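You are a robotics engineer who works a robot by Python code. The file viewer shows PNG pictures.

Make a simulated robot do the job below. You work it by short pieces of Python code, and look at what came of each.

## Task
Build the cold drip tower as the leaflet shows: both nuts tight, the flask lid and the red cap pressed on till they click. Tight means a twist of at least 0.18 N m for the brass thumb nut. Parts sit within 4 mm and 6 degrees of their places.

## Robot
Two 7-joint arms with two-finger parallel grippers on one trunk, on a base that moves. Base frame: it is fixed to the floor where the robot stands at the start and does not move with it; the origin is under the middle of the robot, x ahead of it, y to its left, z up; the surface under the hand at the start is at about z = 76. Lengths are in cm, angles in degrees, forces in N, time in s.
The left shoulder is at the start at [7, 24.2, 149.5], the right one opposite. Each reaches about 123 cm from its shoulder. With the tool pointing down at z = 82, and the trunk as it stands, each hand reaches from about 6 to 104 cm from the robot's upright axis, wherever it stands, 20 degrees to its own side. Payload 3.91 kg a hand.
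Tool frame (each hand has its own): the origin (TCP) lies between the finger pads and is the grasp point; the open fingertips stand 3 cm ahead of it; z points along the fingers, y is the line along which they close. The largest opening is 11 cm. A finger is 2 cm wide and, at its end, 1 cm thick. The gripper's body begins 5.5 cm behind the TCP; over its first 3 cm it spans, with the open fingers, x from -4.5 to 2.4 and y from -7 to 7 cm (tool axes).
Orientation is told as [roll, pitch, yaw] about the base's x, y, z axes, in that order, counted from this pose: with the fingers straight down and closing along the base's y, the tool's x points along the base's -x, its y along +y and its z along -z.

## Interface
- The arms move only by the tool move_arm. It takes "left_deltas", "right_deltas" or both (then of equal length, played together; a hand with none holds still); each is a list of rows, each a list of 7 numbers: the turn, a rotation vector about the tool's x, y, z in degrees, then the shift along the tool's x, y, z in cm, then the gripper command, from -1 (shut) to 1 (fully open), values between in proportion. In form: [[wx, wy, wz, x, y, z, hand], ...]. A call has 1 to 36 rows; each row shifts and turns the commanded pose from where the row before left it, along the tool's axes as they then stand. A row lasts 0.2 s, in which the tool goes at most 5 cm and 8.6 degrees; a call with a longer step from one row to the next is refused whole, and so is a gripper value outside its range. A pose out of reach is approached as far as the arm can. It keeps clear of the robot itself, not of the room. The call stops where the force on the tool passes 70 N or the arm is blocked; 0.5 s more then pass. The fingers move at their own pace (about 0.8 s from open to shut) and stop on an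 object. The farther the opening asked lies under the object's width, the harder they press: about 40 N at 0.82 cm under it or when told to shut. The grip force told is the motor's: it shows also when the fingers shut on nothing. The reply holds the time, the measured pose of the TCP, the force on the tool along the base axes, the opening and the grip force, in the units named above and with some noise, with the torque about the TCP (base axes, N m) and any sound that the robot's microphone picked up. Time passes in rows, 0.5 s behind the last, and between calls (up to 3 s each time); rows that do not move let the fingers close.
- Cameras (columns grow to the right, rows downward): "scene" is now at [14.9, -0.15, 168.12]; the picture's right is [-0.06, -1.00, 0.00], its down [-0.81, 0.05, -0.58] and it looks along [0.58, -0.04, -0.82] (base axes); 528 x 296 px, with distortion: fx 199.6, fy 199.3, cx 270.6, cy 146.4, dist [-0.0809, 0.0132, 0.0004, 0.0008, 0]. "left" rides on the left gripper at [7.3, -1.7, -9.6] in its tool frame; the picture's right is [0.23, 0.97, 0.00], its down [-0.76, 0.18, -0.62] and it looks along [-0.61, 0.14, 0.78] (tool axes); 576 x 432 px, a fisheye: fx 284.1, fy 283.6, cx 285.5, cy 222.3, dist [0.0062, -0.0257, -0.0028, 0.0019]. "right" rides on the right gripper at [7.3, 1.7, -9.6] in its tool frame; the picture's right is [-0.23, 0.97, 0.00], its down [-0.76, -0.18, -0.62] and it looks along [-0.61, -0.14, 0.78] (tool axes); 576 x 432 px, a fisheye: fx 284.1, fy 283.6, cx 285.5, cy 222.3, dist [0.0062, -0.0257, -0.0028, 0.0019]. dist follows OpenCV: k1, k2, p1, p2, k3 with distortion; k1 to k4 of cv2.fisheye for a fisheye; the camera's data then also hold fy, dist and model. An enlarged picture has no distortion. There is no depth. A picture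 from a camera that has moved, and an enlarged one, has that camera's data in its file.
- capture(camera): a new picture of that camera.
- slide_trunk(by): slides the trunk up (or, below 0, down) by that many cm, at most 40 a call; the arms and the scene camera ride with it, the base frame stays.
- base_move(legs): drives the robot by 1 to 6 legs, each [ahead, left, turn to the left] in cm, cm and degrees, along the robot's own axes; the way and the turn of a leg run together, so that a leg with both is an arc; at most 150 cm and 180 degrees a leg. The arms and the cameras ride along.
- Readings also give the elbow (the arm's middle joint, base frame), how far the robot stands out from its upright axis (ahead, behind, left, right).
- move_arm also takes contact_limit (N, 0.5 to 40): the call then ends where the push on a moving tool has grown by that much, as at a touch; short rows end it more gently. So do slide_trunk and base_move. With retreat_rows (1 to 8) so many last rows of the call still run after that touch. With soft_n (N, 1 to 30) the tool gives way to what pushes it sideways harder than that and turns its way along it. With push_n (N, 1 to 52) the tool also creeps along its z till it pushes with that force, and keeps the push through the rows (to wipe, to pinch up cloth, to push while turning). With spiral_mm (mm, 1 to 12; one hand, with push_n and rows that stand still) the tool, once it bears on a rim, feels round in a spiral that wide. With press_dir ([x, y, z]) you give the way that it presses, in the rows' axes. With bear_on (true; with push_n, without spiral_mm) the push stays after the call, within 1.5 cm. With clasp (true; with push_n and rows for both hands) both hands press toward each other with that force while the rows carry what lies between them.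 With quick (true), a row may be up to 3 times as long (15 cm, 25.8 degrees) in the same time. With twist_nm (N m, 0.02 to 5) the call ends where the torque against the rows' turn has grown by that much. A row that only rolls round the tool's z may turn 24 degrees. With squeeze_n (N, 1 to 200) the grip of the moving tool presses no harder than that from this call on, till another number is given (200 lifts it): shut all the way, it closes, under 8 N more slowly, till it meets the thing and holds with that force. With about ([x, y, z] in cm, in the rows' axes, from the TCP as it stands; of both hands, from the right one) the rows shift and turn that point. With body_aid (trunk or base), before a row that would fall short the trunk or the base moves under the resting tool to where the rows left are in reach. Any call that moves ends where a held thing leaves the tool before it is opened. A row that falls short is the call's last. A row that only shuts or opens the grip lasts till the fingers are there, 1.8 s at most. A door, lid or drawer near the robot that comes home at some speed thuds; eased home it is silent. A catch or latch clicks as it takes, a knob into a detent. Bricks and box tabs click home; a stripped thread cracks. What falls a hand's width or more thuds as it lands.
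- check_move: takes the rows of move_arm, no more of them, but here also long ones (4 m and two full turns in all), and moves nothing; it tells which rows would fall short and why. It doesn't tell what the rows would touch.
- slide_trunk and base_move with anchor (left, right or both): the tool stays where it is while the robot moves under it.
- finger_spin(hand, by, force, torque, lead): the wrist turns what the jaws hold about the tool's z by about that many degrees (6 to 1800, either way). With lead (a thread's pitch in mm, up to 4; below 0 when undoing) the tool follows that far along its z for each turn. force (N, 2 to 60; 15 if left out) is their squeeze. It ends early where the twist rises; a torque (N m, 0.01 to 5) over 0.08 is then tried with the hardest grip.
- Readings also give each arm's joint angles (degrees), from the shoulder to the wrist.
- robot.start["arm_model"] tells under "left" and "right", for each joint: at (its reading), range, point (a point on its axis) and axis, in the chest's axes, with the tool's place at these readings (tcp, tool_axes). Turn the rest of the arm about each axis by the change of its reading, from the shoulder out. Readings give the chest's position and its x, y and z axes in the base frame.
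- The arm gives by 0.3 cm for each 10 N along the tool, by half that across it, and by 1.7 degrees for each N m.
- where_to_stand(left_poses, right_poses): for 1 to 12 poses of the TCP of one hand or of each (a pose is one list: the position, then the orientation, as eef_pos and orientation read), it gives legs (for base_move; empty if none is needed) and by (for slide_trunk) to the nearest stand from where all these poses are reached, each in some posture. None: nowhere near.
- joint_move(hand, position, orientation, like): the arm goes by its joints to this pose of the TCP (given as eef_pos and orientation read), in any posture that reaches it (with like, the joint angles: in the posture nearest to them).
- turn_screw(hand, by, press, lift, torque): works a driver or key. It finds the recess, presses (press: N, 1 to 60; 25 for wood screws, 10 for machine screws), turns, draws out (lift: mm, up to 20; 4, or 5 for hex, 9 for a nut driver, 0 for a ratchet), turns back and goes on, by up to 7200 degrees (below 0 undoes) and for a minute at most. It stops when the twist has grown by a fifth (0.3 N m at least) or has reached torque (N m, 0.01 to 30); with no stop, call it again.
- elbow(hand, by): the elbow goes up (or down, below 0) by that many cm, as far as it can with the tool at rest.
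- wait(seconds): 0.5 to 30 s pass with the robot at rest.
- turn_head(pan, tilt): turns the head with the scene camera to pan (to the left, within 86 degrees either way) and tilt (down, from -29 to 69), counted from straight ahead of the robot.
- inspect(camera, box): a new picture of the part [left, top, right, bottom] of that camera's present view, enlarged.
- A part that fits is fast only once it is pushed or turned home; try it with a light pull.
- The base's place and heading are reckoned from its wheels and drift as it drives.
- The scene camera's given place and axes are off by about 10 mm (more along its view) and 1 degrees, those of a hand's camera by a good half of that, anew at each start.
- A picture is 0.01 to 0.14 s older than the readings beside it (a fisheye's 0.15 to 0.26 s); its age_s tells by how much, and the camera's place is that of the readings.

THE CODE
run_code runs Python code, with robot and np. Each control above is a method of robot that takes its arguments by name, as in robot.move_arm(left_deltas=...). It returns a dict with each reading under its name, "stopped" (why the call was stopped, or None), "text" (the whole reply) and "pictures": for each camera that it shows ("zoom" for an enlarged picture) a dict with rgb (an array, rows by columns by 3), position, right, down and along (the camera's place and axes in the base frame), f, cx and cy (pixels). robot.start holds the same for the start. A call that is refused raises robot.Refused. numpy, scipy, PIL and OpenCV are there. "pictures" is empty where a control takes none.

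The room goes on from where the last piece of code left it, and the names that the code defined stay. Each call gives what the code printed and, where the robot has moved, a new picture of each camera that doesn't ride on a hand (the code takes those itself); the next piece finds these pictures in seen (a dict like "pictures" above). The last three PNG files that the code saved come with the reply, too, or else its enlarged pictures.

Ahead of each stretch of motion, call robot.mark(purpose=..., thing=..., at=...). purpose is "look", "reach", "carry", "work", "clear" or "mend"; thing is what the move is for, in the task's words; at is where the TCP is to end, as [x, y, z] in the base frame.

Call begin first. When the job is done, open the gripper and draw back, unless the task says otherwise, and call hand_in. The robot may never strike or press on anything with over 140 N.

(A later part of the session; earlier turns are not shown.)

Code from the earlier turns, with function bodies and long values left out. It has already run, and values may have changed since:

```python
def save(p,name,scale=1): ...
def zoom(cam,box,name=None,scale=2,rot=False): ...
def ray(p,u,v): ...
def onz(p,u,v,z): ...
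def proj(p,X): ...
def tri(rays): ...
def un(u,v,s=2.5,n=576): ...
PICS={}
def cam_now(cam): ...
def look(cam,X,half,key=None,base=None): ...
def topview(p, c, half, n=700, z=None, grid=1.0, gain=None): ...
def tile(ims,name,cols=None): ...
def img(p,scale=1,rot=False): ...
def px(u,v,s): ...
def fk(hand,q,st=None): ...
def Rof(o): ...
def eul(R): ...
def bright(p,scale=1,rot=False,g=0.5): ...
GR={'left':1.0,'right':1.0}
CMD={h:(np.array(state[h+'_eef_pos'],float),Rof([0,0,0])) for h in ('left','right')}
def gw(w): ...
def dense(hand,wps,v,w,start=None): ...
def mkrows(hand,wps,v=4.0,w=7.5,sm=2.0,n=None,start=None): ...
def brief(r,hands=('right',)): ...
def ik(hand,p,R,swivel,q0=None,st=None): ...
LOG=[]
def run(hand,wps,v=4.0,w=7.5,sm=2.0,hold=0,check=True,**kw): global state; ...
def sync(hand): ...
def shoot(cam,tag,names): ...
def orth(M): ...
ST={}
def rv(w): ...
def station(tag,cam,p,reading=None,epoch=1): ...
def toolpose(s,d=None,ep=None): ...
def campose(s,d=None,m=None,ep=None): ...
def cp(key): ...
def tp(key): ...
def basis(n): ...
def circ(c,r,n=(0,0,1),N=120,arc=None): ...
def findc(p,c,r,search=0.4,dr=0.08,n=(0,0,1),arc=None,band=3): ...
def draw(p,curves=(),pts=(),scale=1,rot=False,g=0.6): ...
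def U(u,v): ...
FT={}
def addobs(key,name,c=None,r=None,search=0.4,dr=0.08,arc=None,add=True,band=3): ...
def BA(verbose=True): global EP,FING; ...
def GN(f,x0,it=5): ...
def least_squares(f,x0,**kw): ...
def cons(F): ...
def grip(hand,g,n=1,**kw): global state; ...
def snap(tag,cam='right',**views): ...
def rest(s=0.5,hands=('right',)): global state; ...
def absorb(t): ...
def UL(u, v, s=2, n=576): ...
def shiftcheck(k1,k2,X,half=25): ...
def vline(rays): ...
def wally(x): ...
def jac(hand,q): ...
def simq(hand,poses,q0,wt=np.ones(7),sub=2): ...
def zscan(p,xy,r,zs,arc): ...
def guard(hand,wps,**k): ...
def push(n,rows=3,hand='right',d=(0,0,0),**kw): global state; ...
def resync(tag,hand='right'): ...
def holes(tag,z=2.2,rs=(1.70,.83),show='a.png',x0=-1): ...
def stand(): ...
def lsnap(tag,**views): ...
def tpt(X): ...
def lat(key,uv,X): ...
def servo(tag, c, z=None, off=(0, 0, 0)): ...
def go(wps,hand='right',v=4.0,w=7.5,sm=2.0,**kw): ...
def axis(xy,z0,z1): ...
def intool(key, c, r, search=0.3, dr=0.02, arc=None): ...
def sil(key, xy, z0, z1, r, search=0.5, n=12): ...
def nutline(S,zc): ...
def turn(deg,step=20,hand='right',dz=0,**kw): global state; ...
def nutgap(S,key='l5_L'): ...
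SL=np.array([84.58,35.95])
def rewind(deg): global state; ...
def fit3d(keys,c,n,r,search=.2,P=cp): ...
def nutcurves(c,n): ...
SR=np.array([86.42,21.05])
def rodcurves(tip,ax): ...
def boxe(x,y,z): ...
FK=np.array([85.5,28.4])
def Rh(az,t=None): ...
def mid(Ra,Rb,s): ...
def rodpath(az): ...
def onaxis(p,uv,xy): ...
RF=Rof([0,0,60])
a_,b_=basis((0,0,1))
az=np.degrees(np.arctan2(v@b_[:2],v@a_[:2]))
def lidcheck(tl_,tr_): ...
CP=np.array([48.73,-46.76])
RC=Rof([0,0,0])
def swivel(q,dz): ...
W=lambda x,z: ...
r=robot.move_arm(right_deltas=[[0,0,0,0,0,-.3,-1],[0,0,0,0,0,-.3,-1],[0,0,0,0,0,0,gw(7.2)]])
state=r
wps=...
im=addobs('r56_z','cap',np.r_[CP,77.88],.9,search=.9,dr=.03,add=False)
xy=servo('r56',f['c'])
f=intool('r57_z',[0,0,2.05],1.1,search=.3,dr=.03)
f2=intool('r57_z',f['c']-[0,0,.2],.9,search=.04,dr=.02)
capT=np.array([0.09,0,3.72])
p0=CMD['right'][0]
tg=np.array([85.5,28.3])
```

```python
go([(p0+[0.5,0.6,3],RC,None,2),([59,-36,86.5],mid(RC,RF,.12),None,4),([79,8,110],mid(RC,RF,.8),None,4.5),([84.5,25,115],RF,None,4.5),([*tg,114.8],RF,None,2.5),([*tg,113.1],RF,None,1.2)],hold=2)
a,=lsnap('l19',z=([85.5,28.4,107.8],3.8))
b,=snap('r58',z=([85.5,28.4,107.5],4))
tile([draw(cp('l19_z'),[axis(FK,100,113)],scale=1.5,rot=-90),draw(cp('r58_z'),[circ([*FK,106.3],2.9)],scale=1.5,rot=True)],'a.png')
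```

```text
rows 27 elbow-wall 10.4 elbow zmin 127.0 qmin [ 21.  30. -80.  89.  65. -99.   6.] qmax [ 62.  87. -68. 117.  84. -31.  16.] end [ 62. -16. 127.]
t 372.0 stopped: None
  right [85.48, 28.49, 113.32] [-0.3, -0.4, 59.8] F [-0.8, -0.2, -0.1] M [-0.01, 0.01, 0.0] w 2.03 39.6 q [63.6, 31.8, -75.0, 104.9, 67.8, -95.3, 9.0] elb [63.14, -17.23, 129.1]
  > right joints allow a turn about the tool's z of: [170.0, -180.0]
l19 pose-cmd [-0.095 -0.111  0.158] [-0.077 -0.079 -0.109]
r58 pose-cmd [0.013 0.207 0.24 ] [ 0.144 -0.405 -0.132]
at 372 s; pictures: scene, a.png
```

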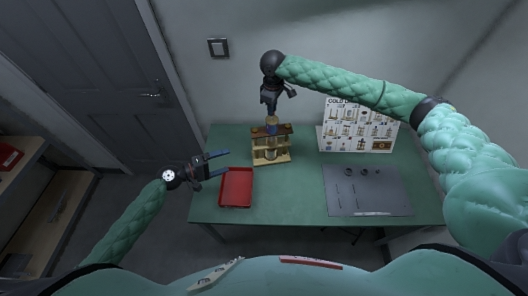

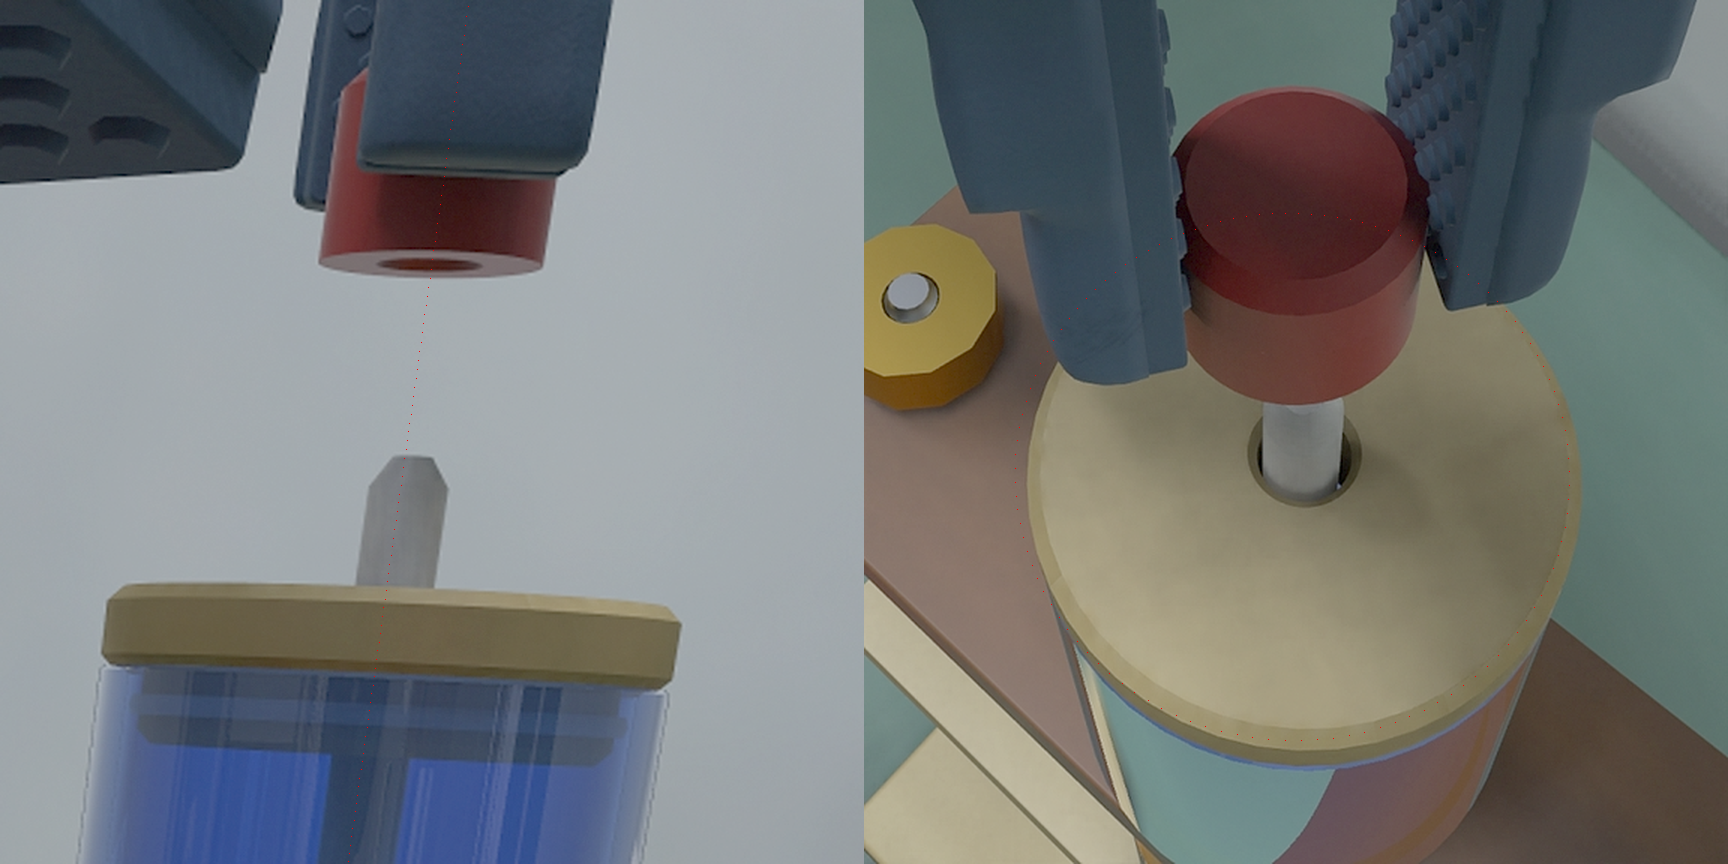

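```python
def capoff(tl_,tr_,rodz=(106.6,107.3)):
    P,R=toolpose(ST[tr_]);cb=P+R@capT
    sc=sil(tl_+'_z',FK,cb[2]+.15,cb[2]+.55,1.1);sr=sil(tl_+'_z',FK,*rodz,.39);e=sc[2]
    print('left: cap',sc[:2],'rod',sr[:2],'lid',sil(tl_+'_z',FK,105.85,106.2,2.9)[:2])
    f=intool(tr_+'_z',[0.09,0,1.92],.9,search=.1,dr=.02)
    p=cp(tr_+'_z');fl=findc(p,[85.5,28.25,106.3],2.9,search=.2,dr=.03,arc=(az-100,az+100));print('lid',fl['c'],fl['r'],fl['rms'],fl['n'],'cap',cb)
    rr=sil(tr_+'_z',cb[:2],106.4,106.9,.39,search=.2);print('right: rod rel cap',rr)
    return e*(sr[0]-sc[0]),rr[2]*rr[0],fl['c'][:2]-cb[:2]
print(capoff('l19','r58'))
pl=cp('l19_z')
for n,uv in dict(rodtop=(412,457),caphole=(430,264),lidtop=(396,588)).items(): print(n,onaxis(pl,UL(*uv,1.5),FK))
```

```text
left: cap (np.float64(0.020000000000000462), np.float64(1.0999999999999988)) rod (np.float64(-0.07999999999999963), np.float64(0.4000000000000001)) lid (np.float64(-0.044999999999999596), np.float64(2.9099999999999984))
r58_z at z [ 0.083 -0.002  1.92 ] 0.901 by size [ 0.091 -0.     1.907] 0.18 114
lid [ 85.524  28.243 106.3  ] 2.889065225303304 0.193571696095107 111 cap [ 85.495  28.439 109.62 ]
right: rod rel cap (np.float64(-0.12999999999999995), np.float64(0.4100000000000001), array([-0.706,  0.708]))
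(array([-0.067, -0.074]), array([ 0.092, -0.092]), array([ 0.029, -0.195]))
rodtop [ 85.453  28.349 107.871]
caphole [ 85.514  28.415 109.733]
lidtop [ 85.437  28.331 106.572]
at 372 s; pictures: none, as the robot has not moved
```

```python
p0,R0=CMD['right']
go([(p0+[0.02,-0.04,-1.55],R0,None,.55)],hold=2,sm=.01,contact_limit=3.5)
a,=lsnap('l20',z=([85.5,28.4,107.8],3.8))
b,=snap('r59',z=([85.5,28.4,107.5],4))
tile([draw(cp('l20_z'),[axis(FK,100,113)],scale=1.5,rot=-90),draw(cp('r59_z'),[],scale=1.5,rot=True)],'a.png')
print(capoff('l20','r59'))
```

```text
rows 3 elbow-wall 43.0 elbow zmin 128.6 qmin [ 63.  32. -76. 104.  68. -96.   8.] qmax [ 63.  32. -75. 104.  68. -95.   9.] end [ 63. -17. 129.]
t 373.2 stopped: None
  right [85.35, 28.38, 111.86] [-0.3, -0.4, 59.9] F [0.5, -0.6, 1.1] M [-0.02, -0.05, 0.0] w 2.03 39.9 q [62.7, 31.8, -75.5, 104.4, 66.8, -94.4, 8.6] elb [62.76, -16.76, 128.45]
  > right joints allow a turn about the tool's z of: [170.0, -180.0]
l20 pose-cmd [-0.094 -0.106  0.159] [-0.077 -0.082 -0.11 ]
r59 pose-cmd [-0.146  0.168  0.24 ] [ 0.11  -0.384 -0.126]
left: cap (np.float64(-0.1699999999999997), np.float64(1.0949999999999989)) rod (np.float64(-0.07999999999999963), np.float64(0.4000000000000001)) lid (np.float64(-0.0499999999999996), np.float64(2.9099999999999984))
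r59_z at z [ 0.089 -0.005  1.92 ] 0.9 by size [ 0.087 -0.006  1.924] 0.17 113
lid [ 85.451  28.444 106.3  ] 2.9037134719642403 0.18246126597733298 112 cap [ 85.354  28.357 108.07 ]
right: rod rel cap (np.float64(0.1400000000000003), np.float64(0.33), array([-0.706,  0.708]))
(array([0.061, 0.067]), array([-0.099,  0.099]), array([0.097, 0.087]))
at 373 s; pictures: scene, a.png
```

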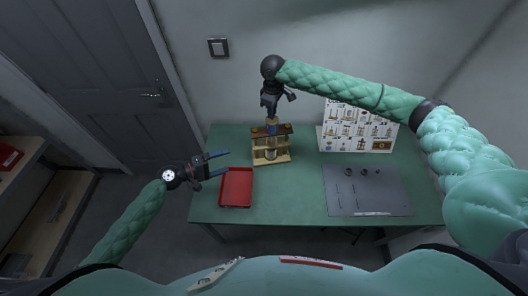

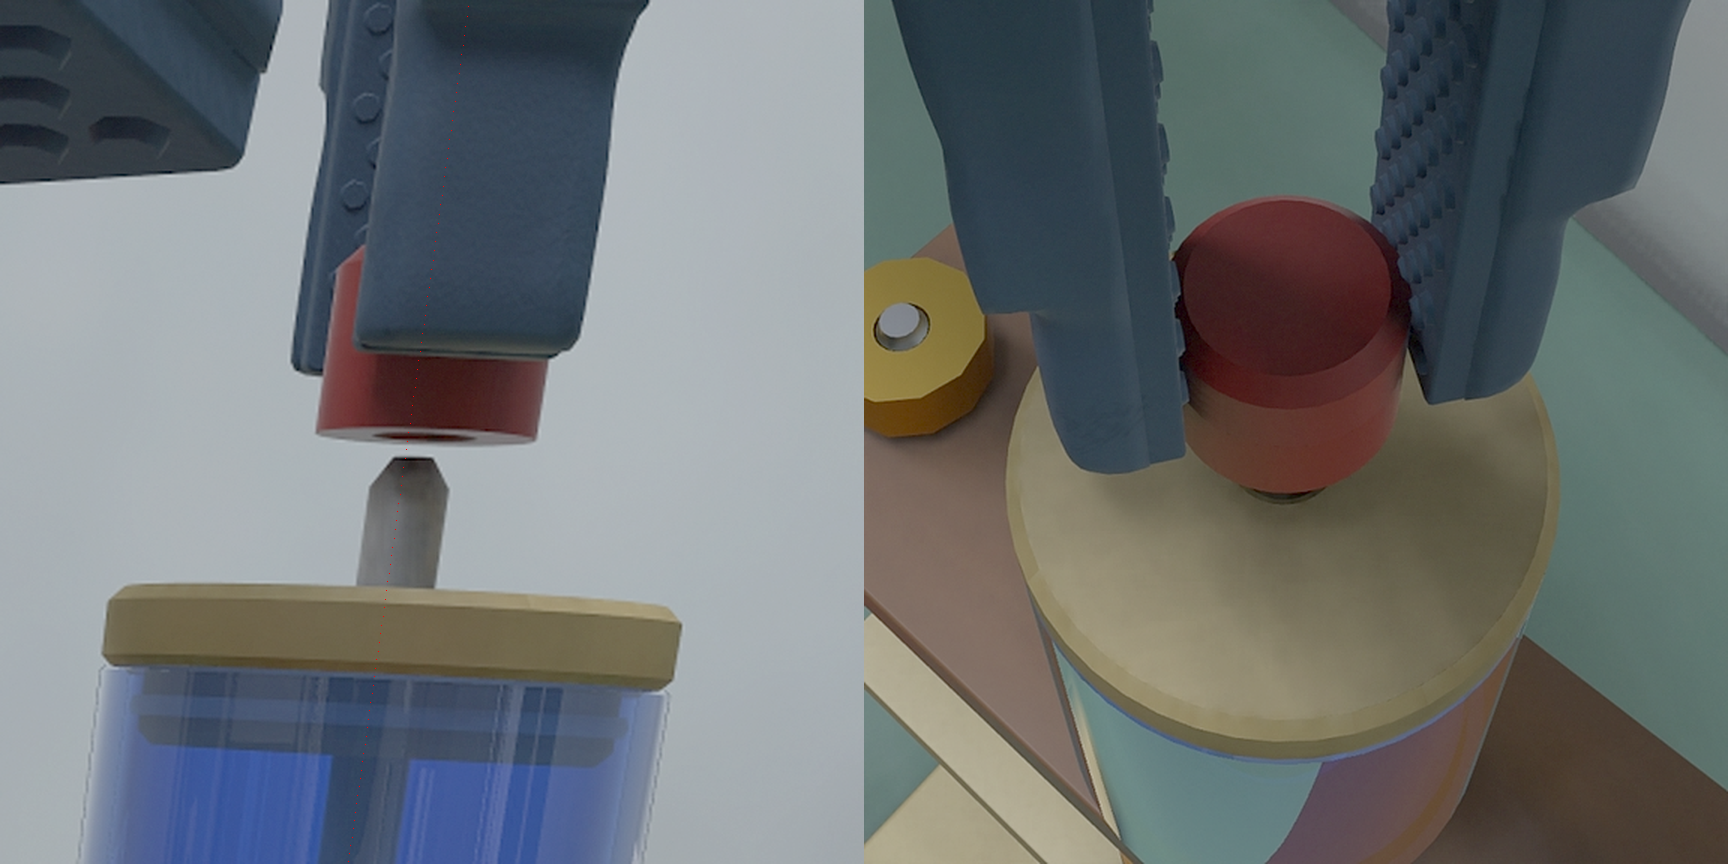

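```python
p0,R0=CMD['right']
go([(p0+[0.07,0.06,-0.3],R0,None,.17),(p0+[0.07,0.06,-1.4],R0,None,.16)],sm=.01,contact_limit=4)
rest()
a,=lsnap('l21',z=([85.5,28.4,107.3],3.8))
b,=snap('r60',z=([85.5,28.4,107.5],4))
tile([draw(cp('l21_z'),[axis(FK,100,113)],scale=1.5,rot=-90),draw(cp('r60_z'),[],scale=1.5,rot=True)],'a.png')
```

```text
rows 9 elbow-wall 43.0 elbow zmin 128.0 qmin [ 62.  31. -76. 103.  67. -95.   8.] qmax [ 63.  32. -76. 104.  68. -94.   8.] end [ 62. -17. 128.]
t 375.5 stopped: stopped in row 9 (right hand): the force on the tool changed by as much as was asked; the commanded pose now lies on the row's line, as far along as the tool got
  right [85.55, 28.51, 110.67] [-0.3, -0.4, 59.9] F [-0.8, 0.4, 1.3] M [0.01, 0.03, 0.0] w 2.03 40.5 q [62.2, 31.6, -75.7, 103.8, 66.2, -93.8, 8.3] elb [62.93, -16.64, 127.96]
  > right joints allow a turn about the tool's z of: [180.0, -180.0]
  > stopped in row 9 (right hand): the force on the tool changed by as much as was asked; the commanded pose now lies on the row's line, as far along as the tool got
t 376.0 stopped: None
  right [85.47, 28.41, 110.89] [-0.4, -0.3, 59.9] F [0.0, 0.2, -0.4] M [-0.01, 0.04, -0.01] w 2.03 39.6 q [62.2, 31.7, -75.7, 104.0, 66.3, -93.9, 8.4] elb [62.86, -16.8, 127.97]
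l21 pose-cmd [-0.105 -0.111  0.158] [-0.052 -0.126 -0.11 ]
r60 pose-cmd [-0.107 -0.059  0.202] [-0.117  0.015  0.003]
at 376 s; pictures: scene, a.png
```

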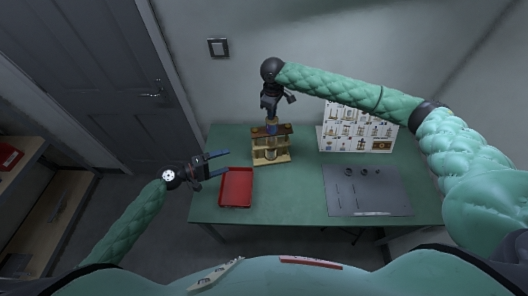

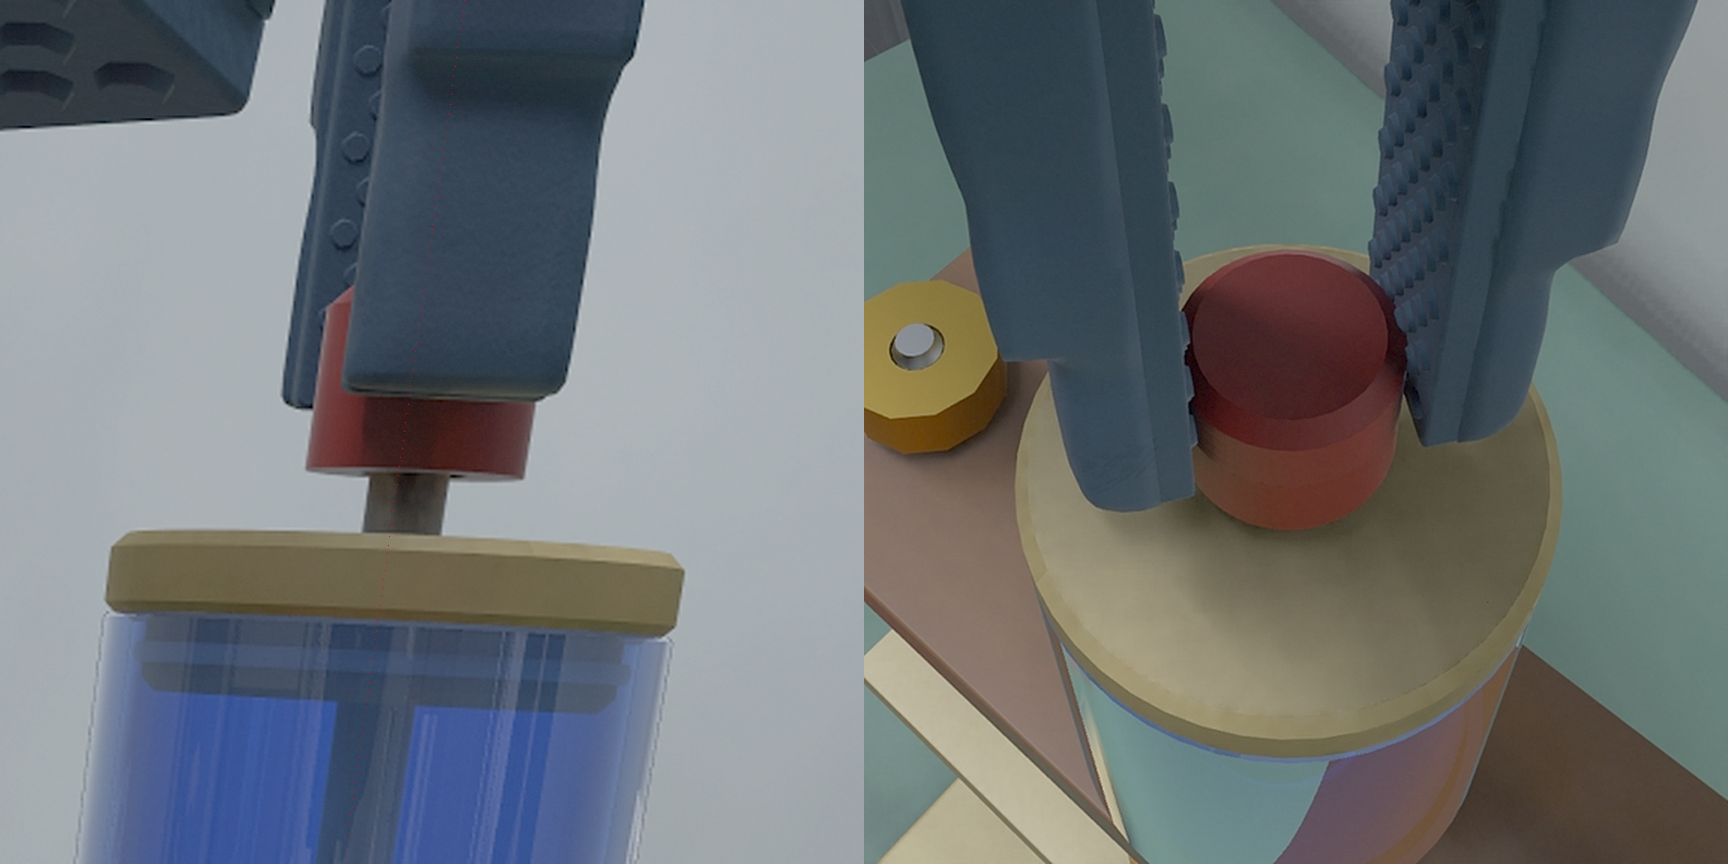

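```python
robot.mark(purpose='work',thing='red cap',at=[85.5,28.42,110.4])
r=push(22,rows=6)
print([l for l in r['text'].split('\n') if 'heard' in l or 'right_mean' in l])
a,=lsnap('l22',z=([85.5,28.4,104],6))
b,=snap('r61',z=([85.5,28.4,107.5],4))
tile([draw(cp('l22_z'),[],scale=1.5,rot=-90),draw(cp('r61_z'),[],scale=1.5,rot=True)],'a.png')
```

```text
t 377.4 stopped: None
  right [85.53, 28.38, 110.69] [-0.3, -0.3, 59.9] F [-2.1, 0.9, 21.1] M [-0.02, 0.18, -0.02] w 2.03 40.2 q [62.0, 31.5, -75.7, 103.3, 66.2, -93.6, 7.9] elb [62.7, -16.38, 127.89]
  > right joints allow a turn about the tool's z of: [180.0, -180.0]
  > heard: snap
['right_mean force: [-1.18, -0.02, 17.12]', 'heard: snap']
l22 pose-cmd [-0.144 -0.106  0.146] [-0.055 -0.137 -0.109]
r61 pose-cmd [-0.028  0.102  0.012] [ 0.051  0.015 -0.042]
at 377 s; pictures: scene, a.png
```

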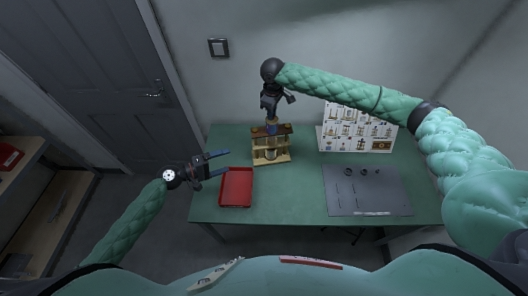

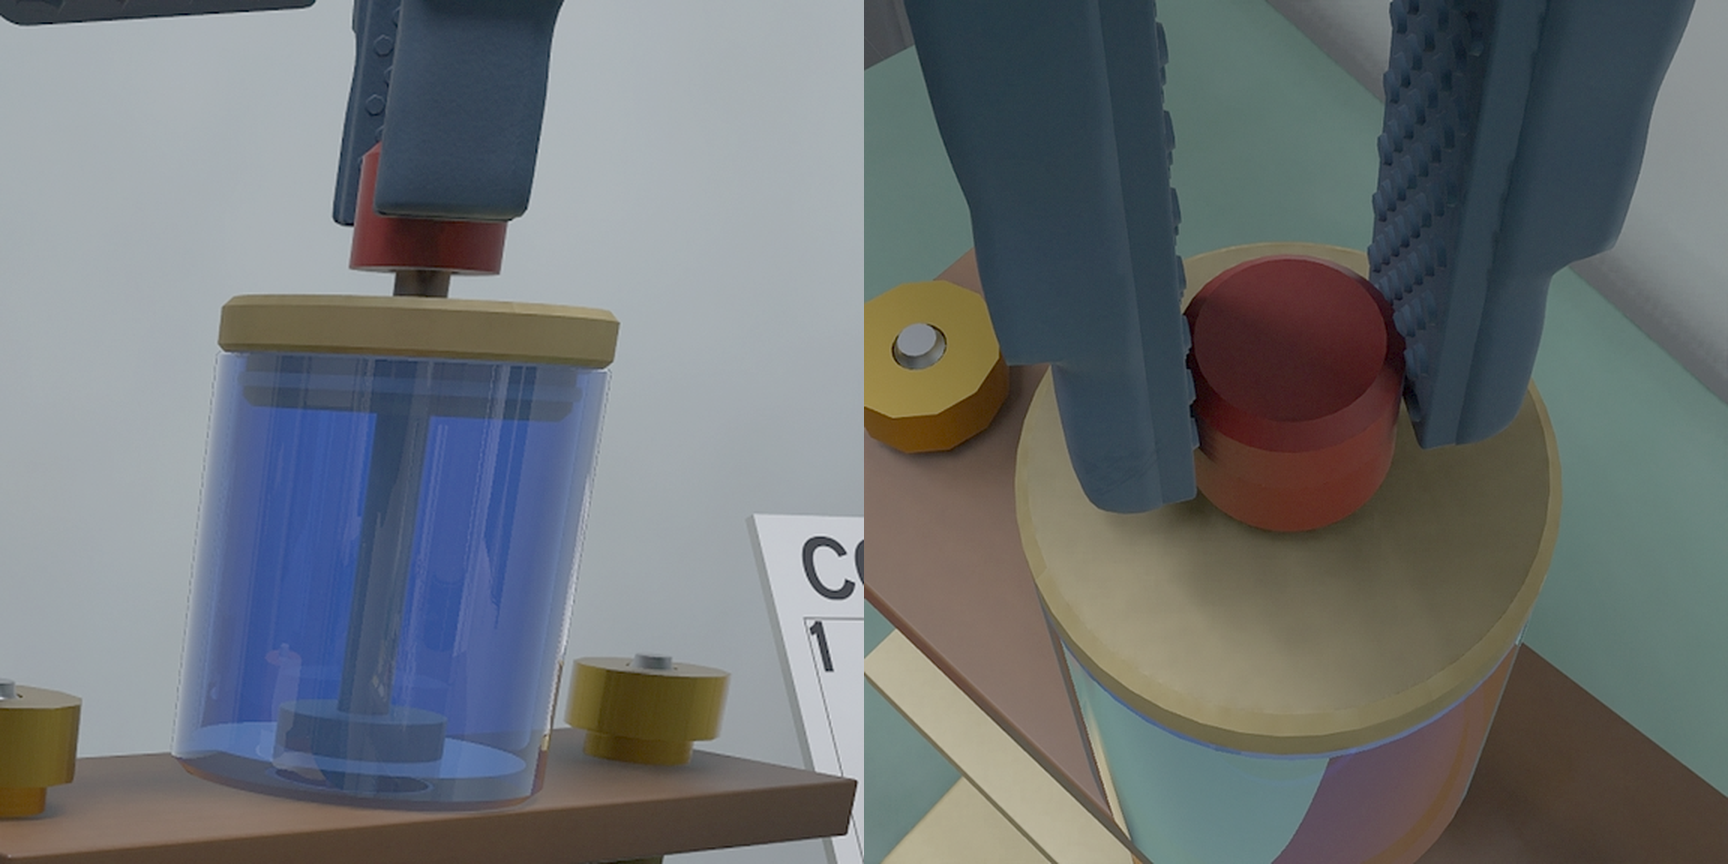

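```python
robot.mark(purpose='work',thing='red cap',at=[85.5,28.42,111.1])
r=robot.move_arm(right_deltas=[[0,0,0,0,0,-.4,-1]]*3+[[0,0,0,0,0,0,-1]]*2);state=r;LOG.append(r['text']);sync('right');brief(r,('right',))
print([l for l in r['text'].split('\n') if 'heard' in l or 'right_mean' in l])
a,=lsnap('l23',z=([85.5,28.4,104],6))
tile([draw(cp('l22_z'),[],scale=1.5,rot=-90),draw(cp('l23_z'),[],scale=1.5,rot=-90)],'a.png')
```

```text
t 379.0 stopped: None
  right [85.49, 28.47, 110.83] [-0.4, -0.3, 59.9] F [0.0, 0.6, -0.2] M [0.0, 0.0, 0.0] w 2.03 40.4 q [62.1, 31.7, -75.5, 103.9, 66.2, -94.0, 8.3] elb [62.77, -16.86, 127.91]
  > right joints allow a turn about the tool's z of: [180.0, -180.0]
['right_mean force: [-0.1, 0.25, -0.35]']
l23 pose-cmd [-0.134 -0.093  0.34 ] [-0.035 -0.08  -0.162]
at 379 s; pictures: scene, a.png
```

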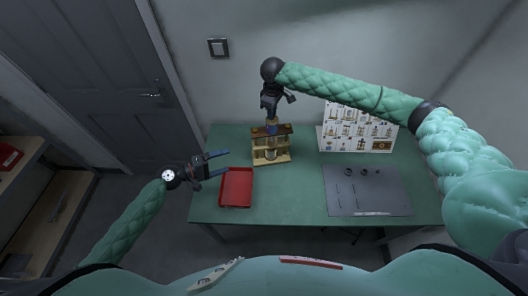

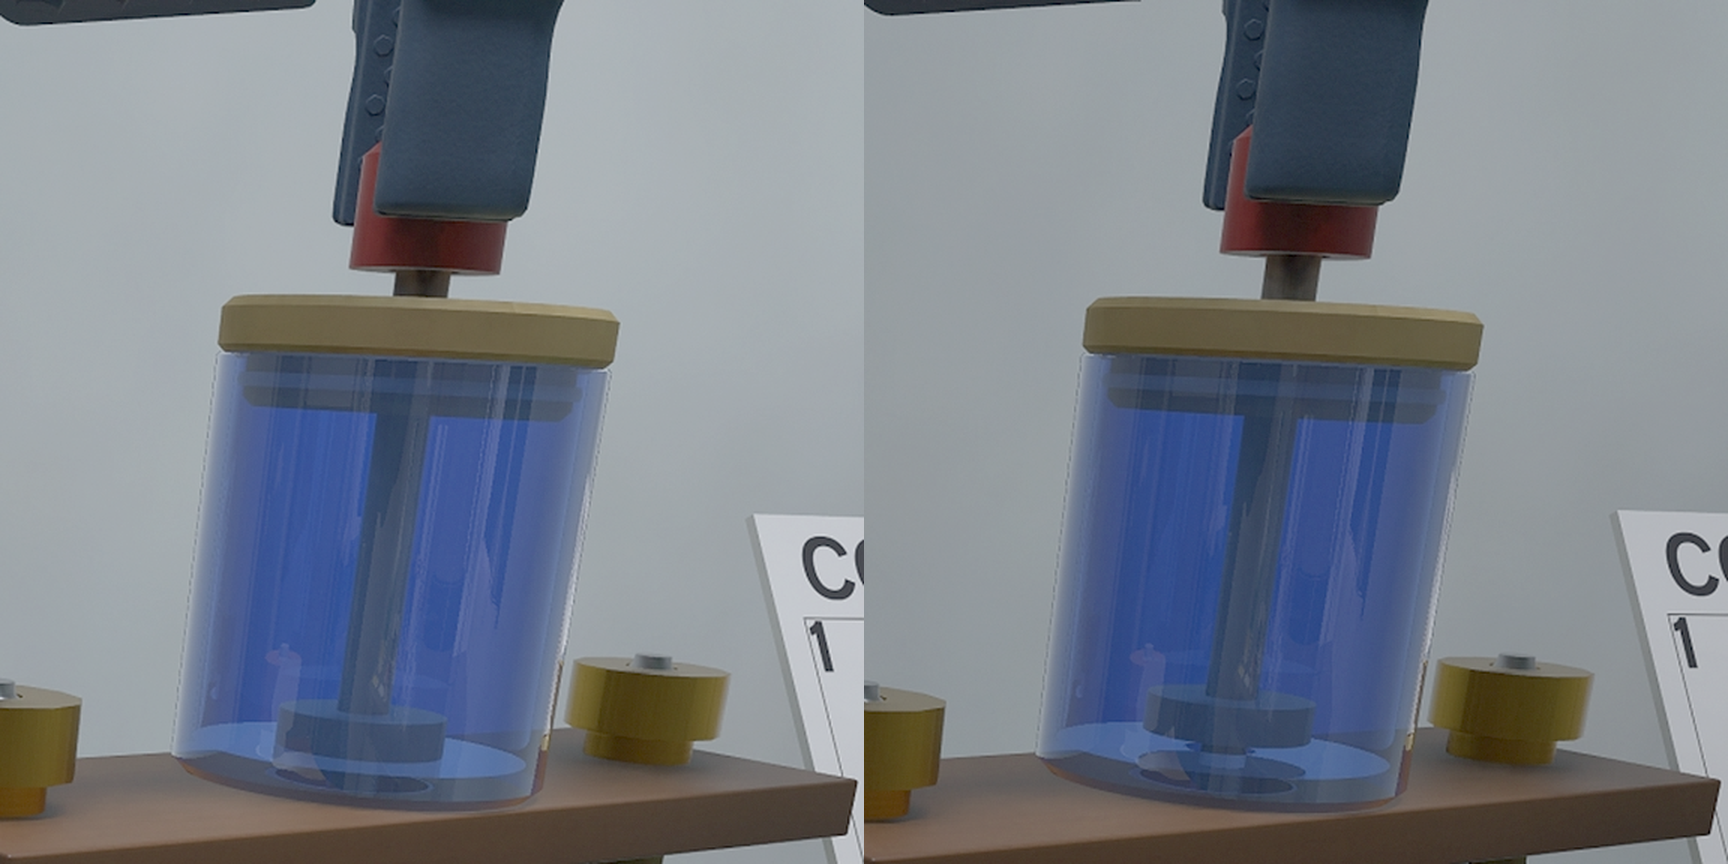

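```python
robot.mark(purpose='clear',thing='red cap',at=[70,8,118])
r=robot.move_arm(right_deltas=[[0,0,0,0,0,.16,-1],[0,0,0,0,0,.14,-1],[0,0,0,0,0,0,gw(4.5)]]);state=r;LOG.append(r['text']);GR['right']=gw(4.5);sync('right');brief(r,('right',))
assert state['right_grip_width']>4 and not r['stopped']
p0,R0=CMD['right']
go([(p0+[0,0,4.5],RF,gw(6),2),([70,8,118],Rof([0,0,60]),1.0,4)],hold=2)
a,b,c=lsnap('l24',top=([85.5,28.4,104],7),mid=([85.5,28.4,93.5],9),low=([85.5,28.4,83],11))
snap('s10','scene',t=([85.5,28.4,92],15))
snap('r62',t=([85.5,28.4,88],16))
tile([draw(cp(k),[],scale=1.05,rot=-90) for k in ['l24_top','l24_mid','l24_low']],'a.png')
tile([draw(cp('s10_t'),[],scale=1.7),draw(cp('r62_t'),[],scale=1.5,rot=True)],'b.png')
bright(PICS['l24_full'],2,False,.7).rotate(-90,expand=True).save('c.png')
```

```text
t 379.8 stopped: None
  right [85.48, 28.41, 110.68] [-0.3, -0.3, 59.8] F [-0.2, -0.9, -0.4] M [-0.03, 0.04, 0.02] w 4.45 0.1 q [61.9, 31.7, -75.6, 103.8, 66.1, -93.9, 8.2] elb [62.75, -16.72, 127.75]
  > right joints allow a turn about the tool's z of: [180.0, -180.0]
rows 11 elbow-wall 21.7 elbow zmin 128.2 qmin [ 59.  32. -75. 104.  67. -97.   7.] qmax [ 64.  60. -70. 130.  74. -94.  10.] end [ 46. -37. 135.]
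t 383.1 stopped: None
  right [69.98, 7.98, 117.9] [0.2, 0.2, 60.2] F [0.3, 1.4, 0.2] M [-0.01, 0.03, 0.0] w 10.93 0.1 q [58.4, 59.6, -69.7, 129.9, 73.2, -94.3, 6.6] elb [46.36, -36.6, 134.69]
  > right joints allow a turn about the tool's z of: [170.0, -180.0]
l24 pose-cmd [-0.134 -0.271  0.31 ] [-0.042 -0.022 -0.172]
r62 pose-cmd [-0.004  0.    -0.055] [-0.126  0.263  0.188]
at 383 s; pictures: scene, a.png, b.png, c.png
```

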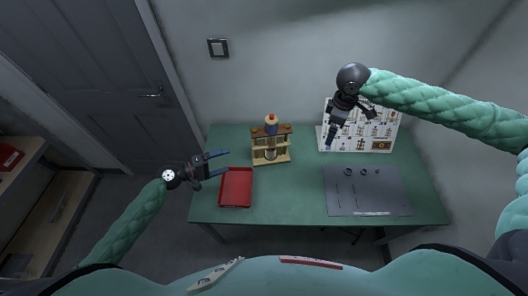

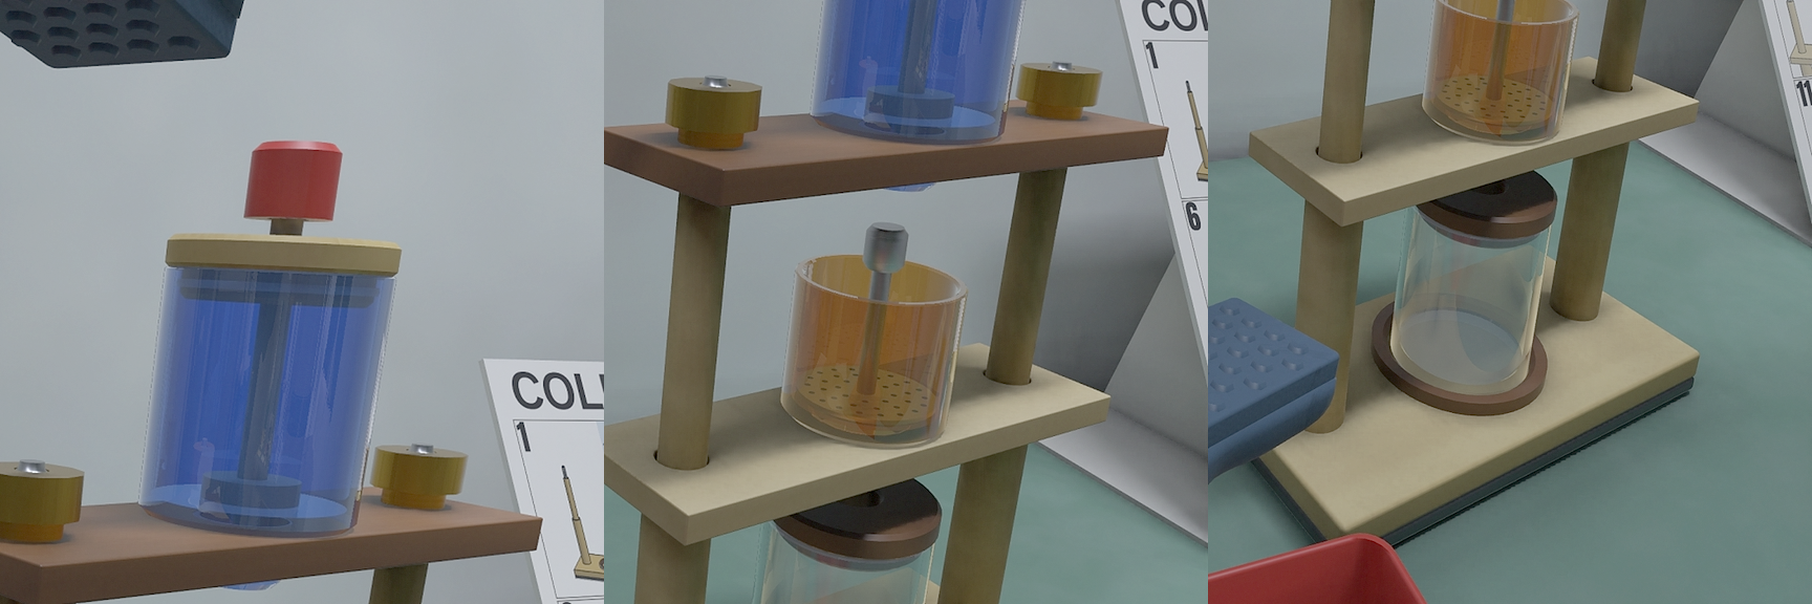

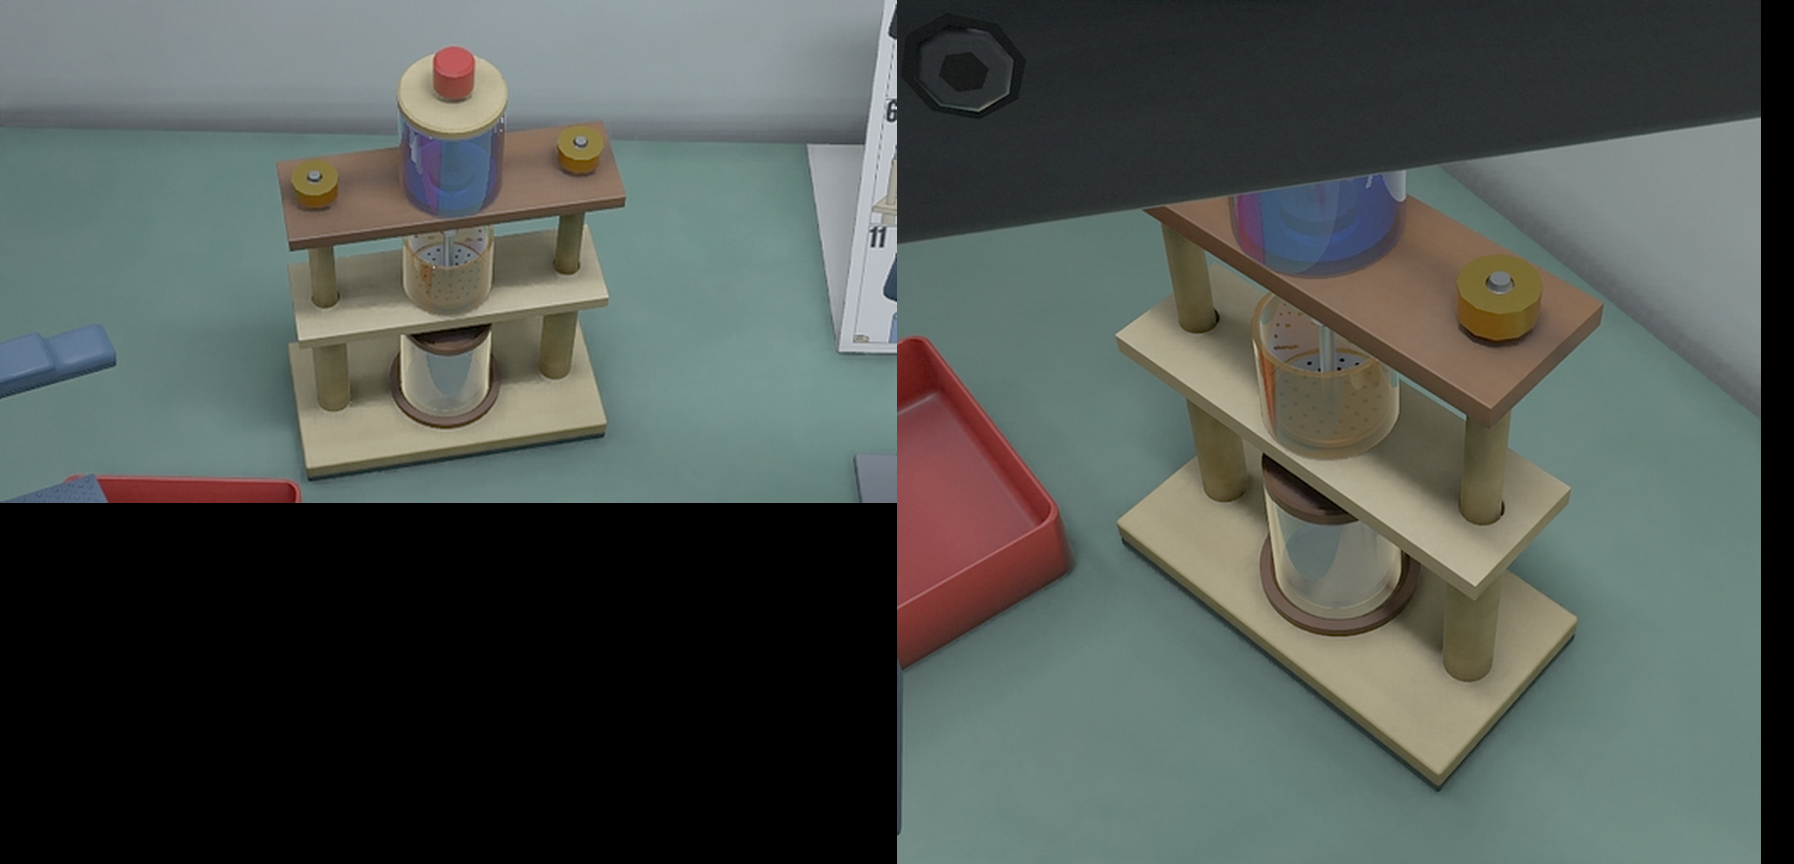

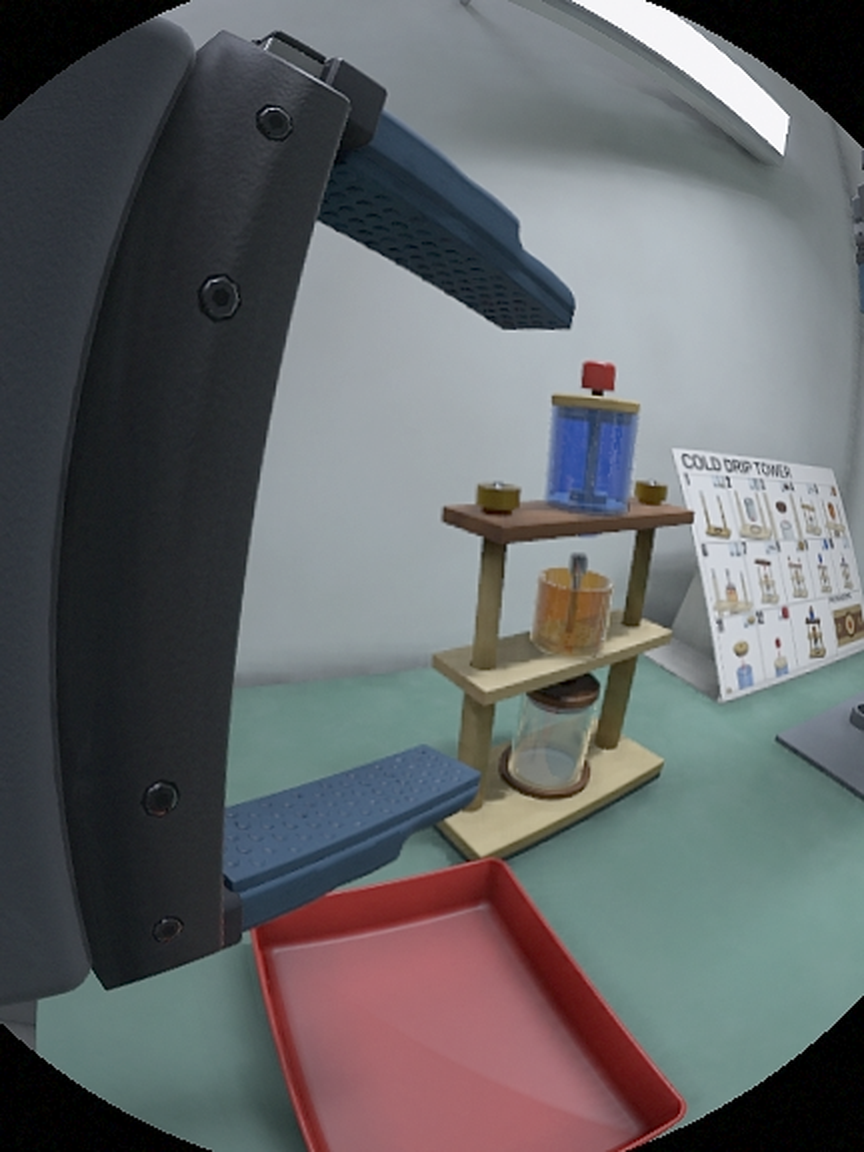

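```python
print({k:FT[k] for k in ['glass','ring']})
lsnap('l25',g=([85.5,28.4,80],6),c=([85.5,28.4,92],5),lf=([90,-22,86],22))
snap('r63',g=([85.5,28.4,79.5],6),c=([85.5,28.4,91],5))
snap('s11','scene',g=([85.5,28.4,80],6))
rg=FT['glass'][3];rr=FT['ring'][3];zr=FT['ring'][2]
for t,big in [('l25','l24_low'),('r63','r62_t'),('s11','s10_t')]:
    p=cp(t+'_g');v=p['position'][:2]-FK;az_=np.degrees(np.arctan2(v@b_[:2],v@a_[:2]))
    f=findc(p,[*FK,zr],rr,search=.7,dr=.05,arc=(az_-100,az_+100))
    print(t,'ring',f['c'],round(f['r'],2),round(f['rms'],2),'glass rel ring',sil(t+'_g',f['c'][:2],79,82,rg))
for k in ['l24_mid','r62_t','s10_t']:
    a=sil(k,SL,91,93,.7);b=sil(k,SR,91,93,.7);c=sil(k,(SL+SR)/2,90.5,92.5,2.5)
    print(k,np.round(a[:2],2),np.round(b[:2],2),np.round(c[:2],2),'cup rel',round(c[0]-(a[0]+b[0])/2,2))
tile([draw(cp('l25_g'),[],scale=1.05,rot=-90),draw(cp('r63_g'),[],scale=1.05,rot=True),draw(cp('l25_c'),[],scale=1.05,rot=-90)],'a.png')
draw(cp('l25_lf'),[],scale=2.5).rotate(-90,expand=True).save('b.png')
```

```text
{'glass': array([ 81.403, -19.952,  83.351,   2.602]), 'ring': array([85.311, 28.365, 78.744,  3.697])}
l25 pose-cmd [-0.134 -0.271  0.31 ] [-0.042 -0.022 -0.172]
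r63 pose-cmd [-0.004  0.    -0.055] [-0.126  0.263  0.188]
l25 ring [84.885 28.978 78.744] 3.61 0.16 glass rel ring (np.float64(-0.24499999999999977), np.float64(2.6566793806603024), array([0.67 , 0.743]))
r63 ring [85.169 28.44  78.744] 3.65 0.2 glass rel ring (np.float64(0.3700000000000008), np.float64(2.6066793806603035), array([-0.785,  0.619]))
s11 ring [85.215 28.549 78.744] 3.68 0.21 glass rel ring (np.float64(-0.2549999999999998), np.float64(2.626679380660303), array([0.075, 0.997]))
l24_mid [-0.01  0.74] [-0.07  0.74] [-0.26  2.49] cup rel -0.22
r62_t [0.15 0.74] [0.26 0.74] [0.12 2.56] cup rel -0.08
s10_t [0.05 0.74] [0.05 0.74] [-0.12  2.56] cup rel -0.17
at 383 s; pictures: a.png, b.png
```

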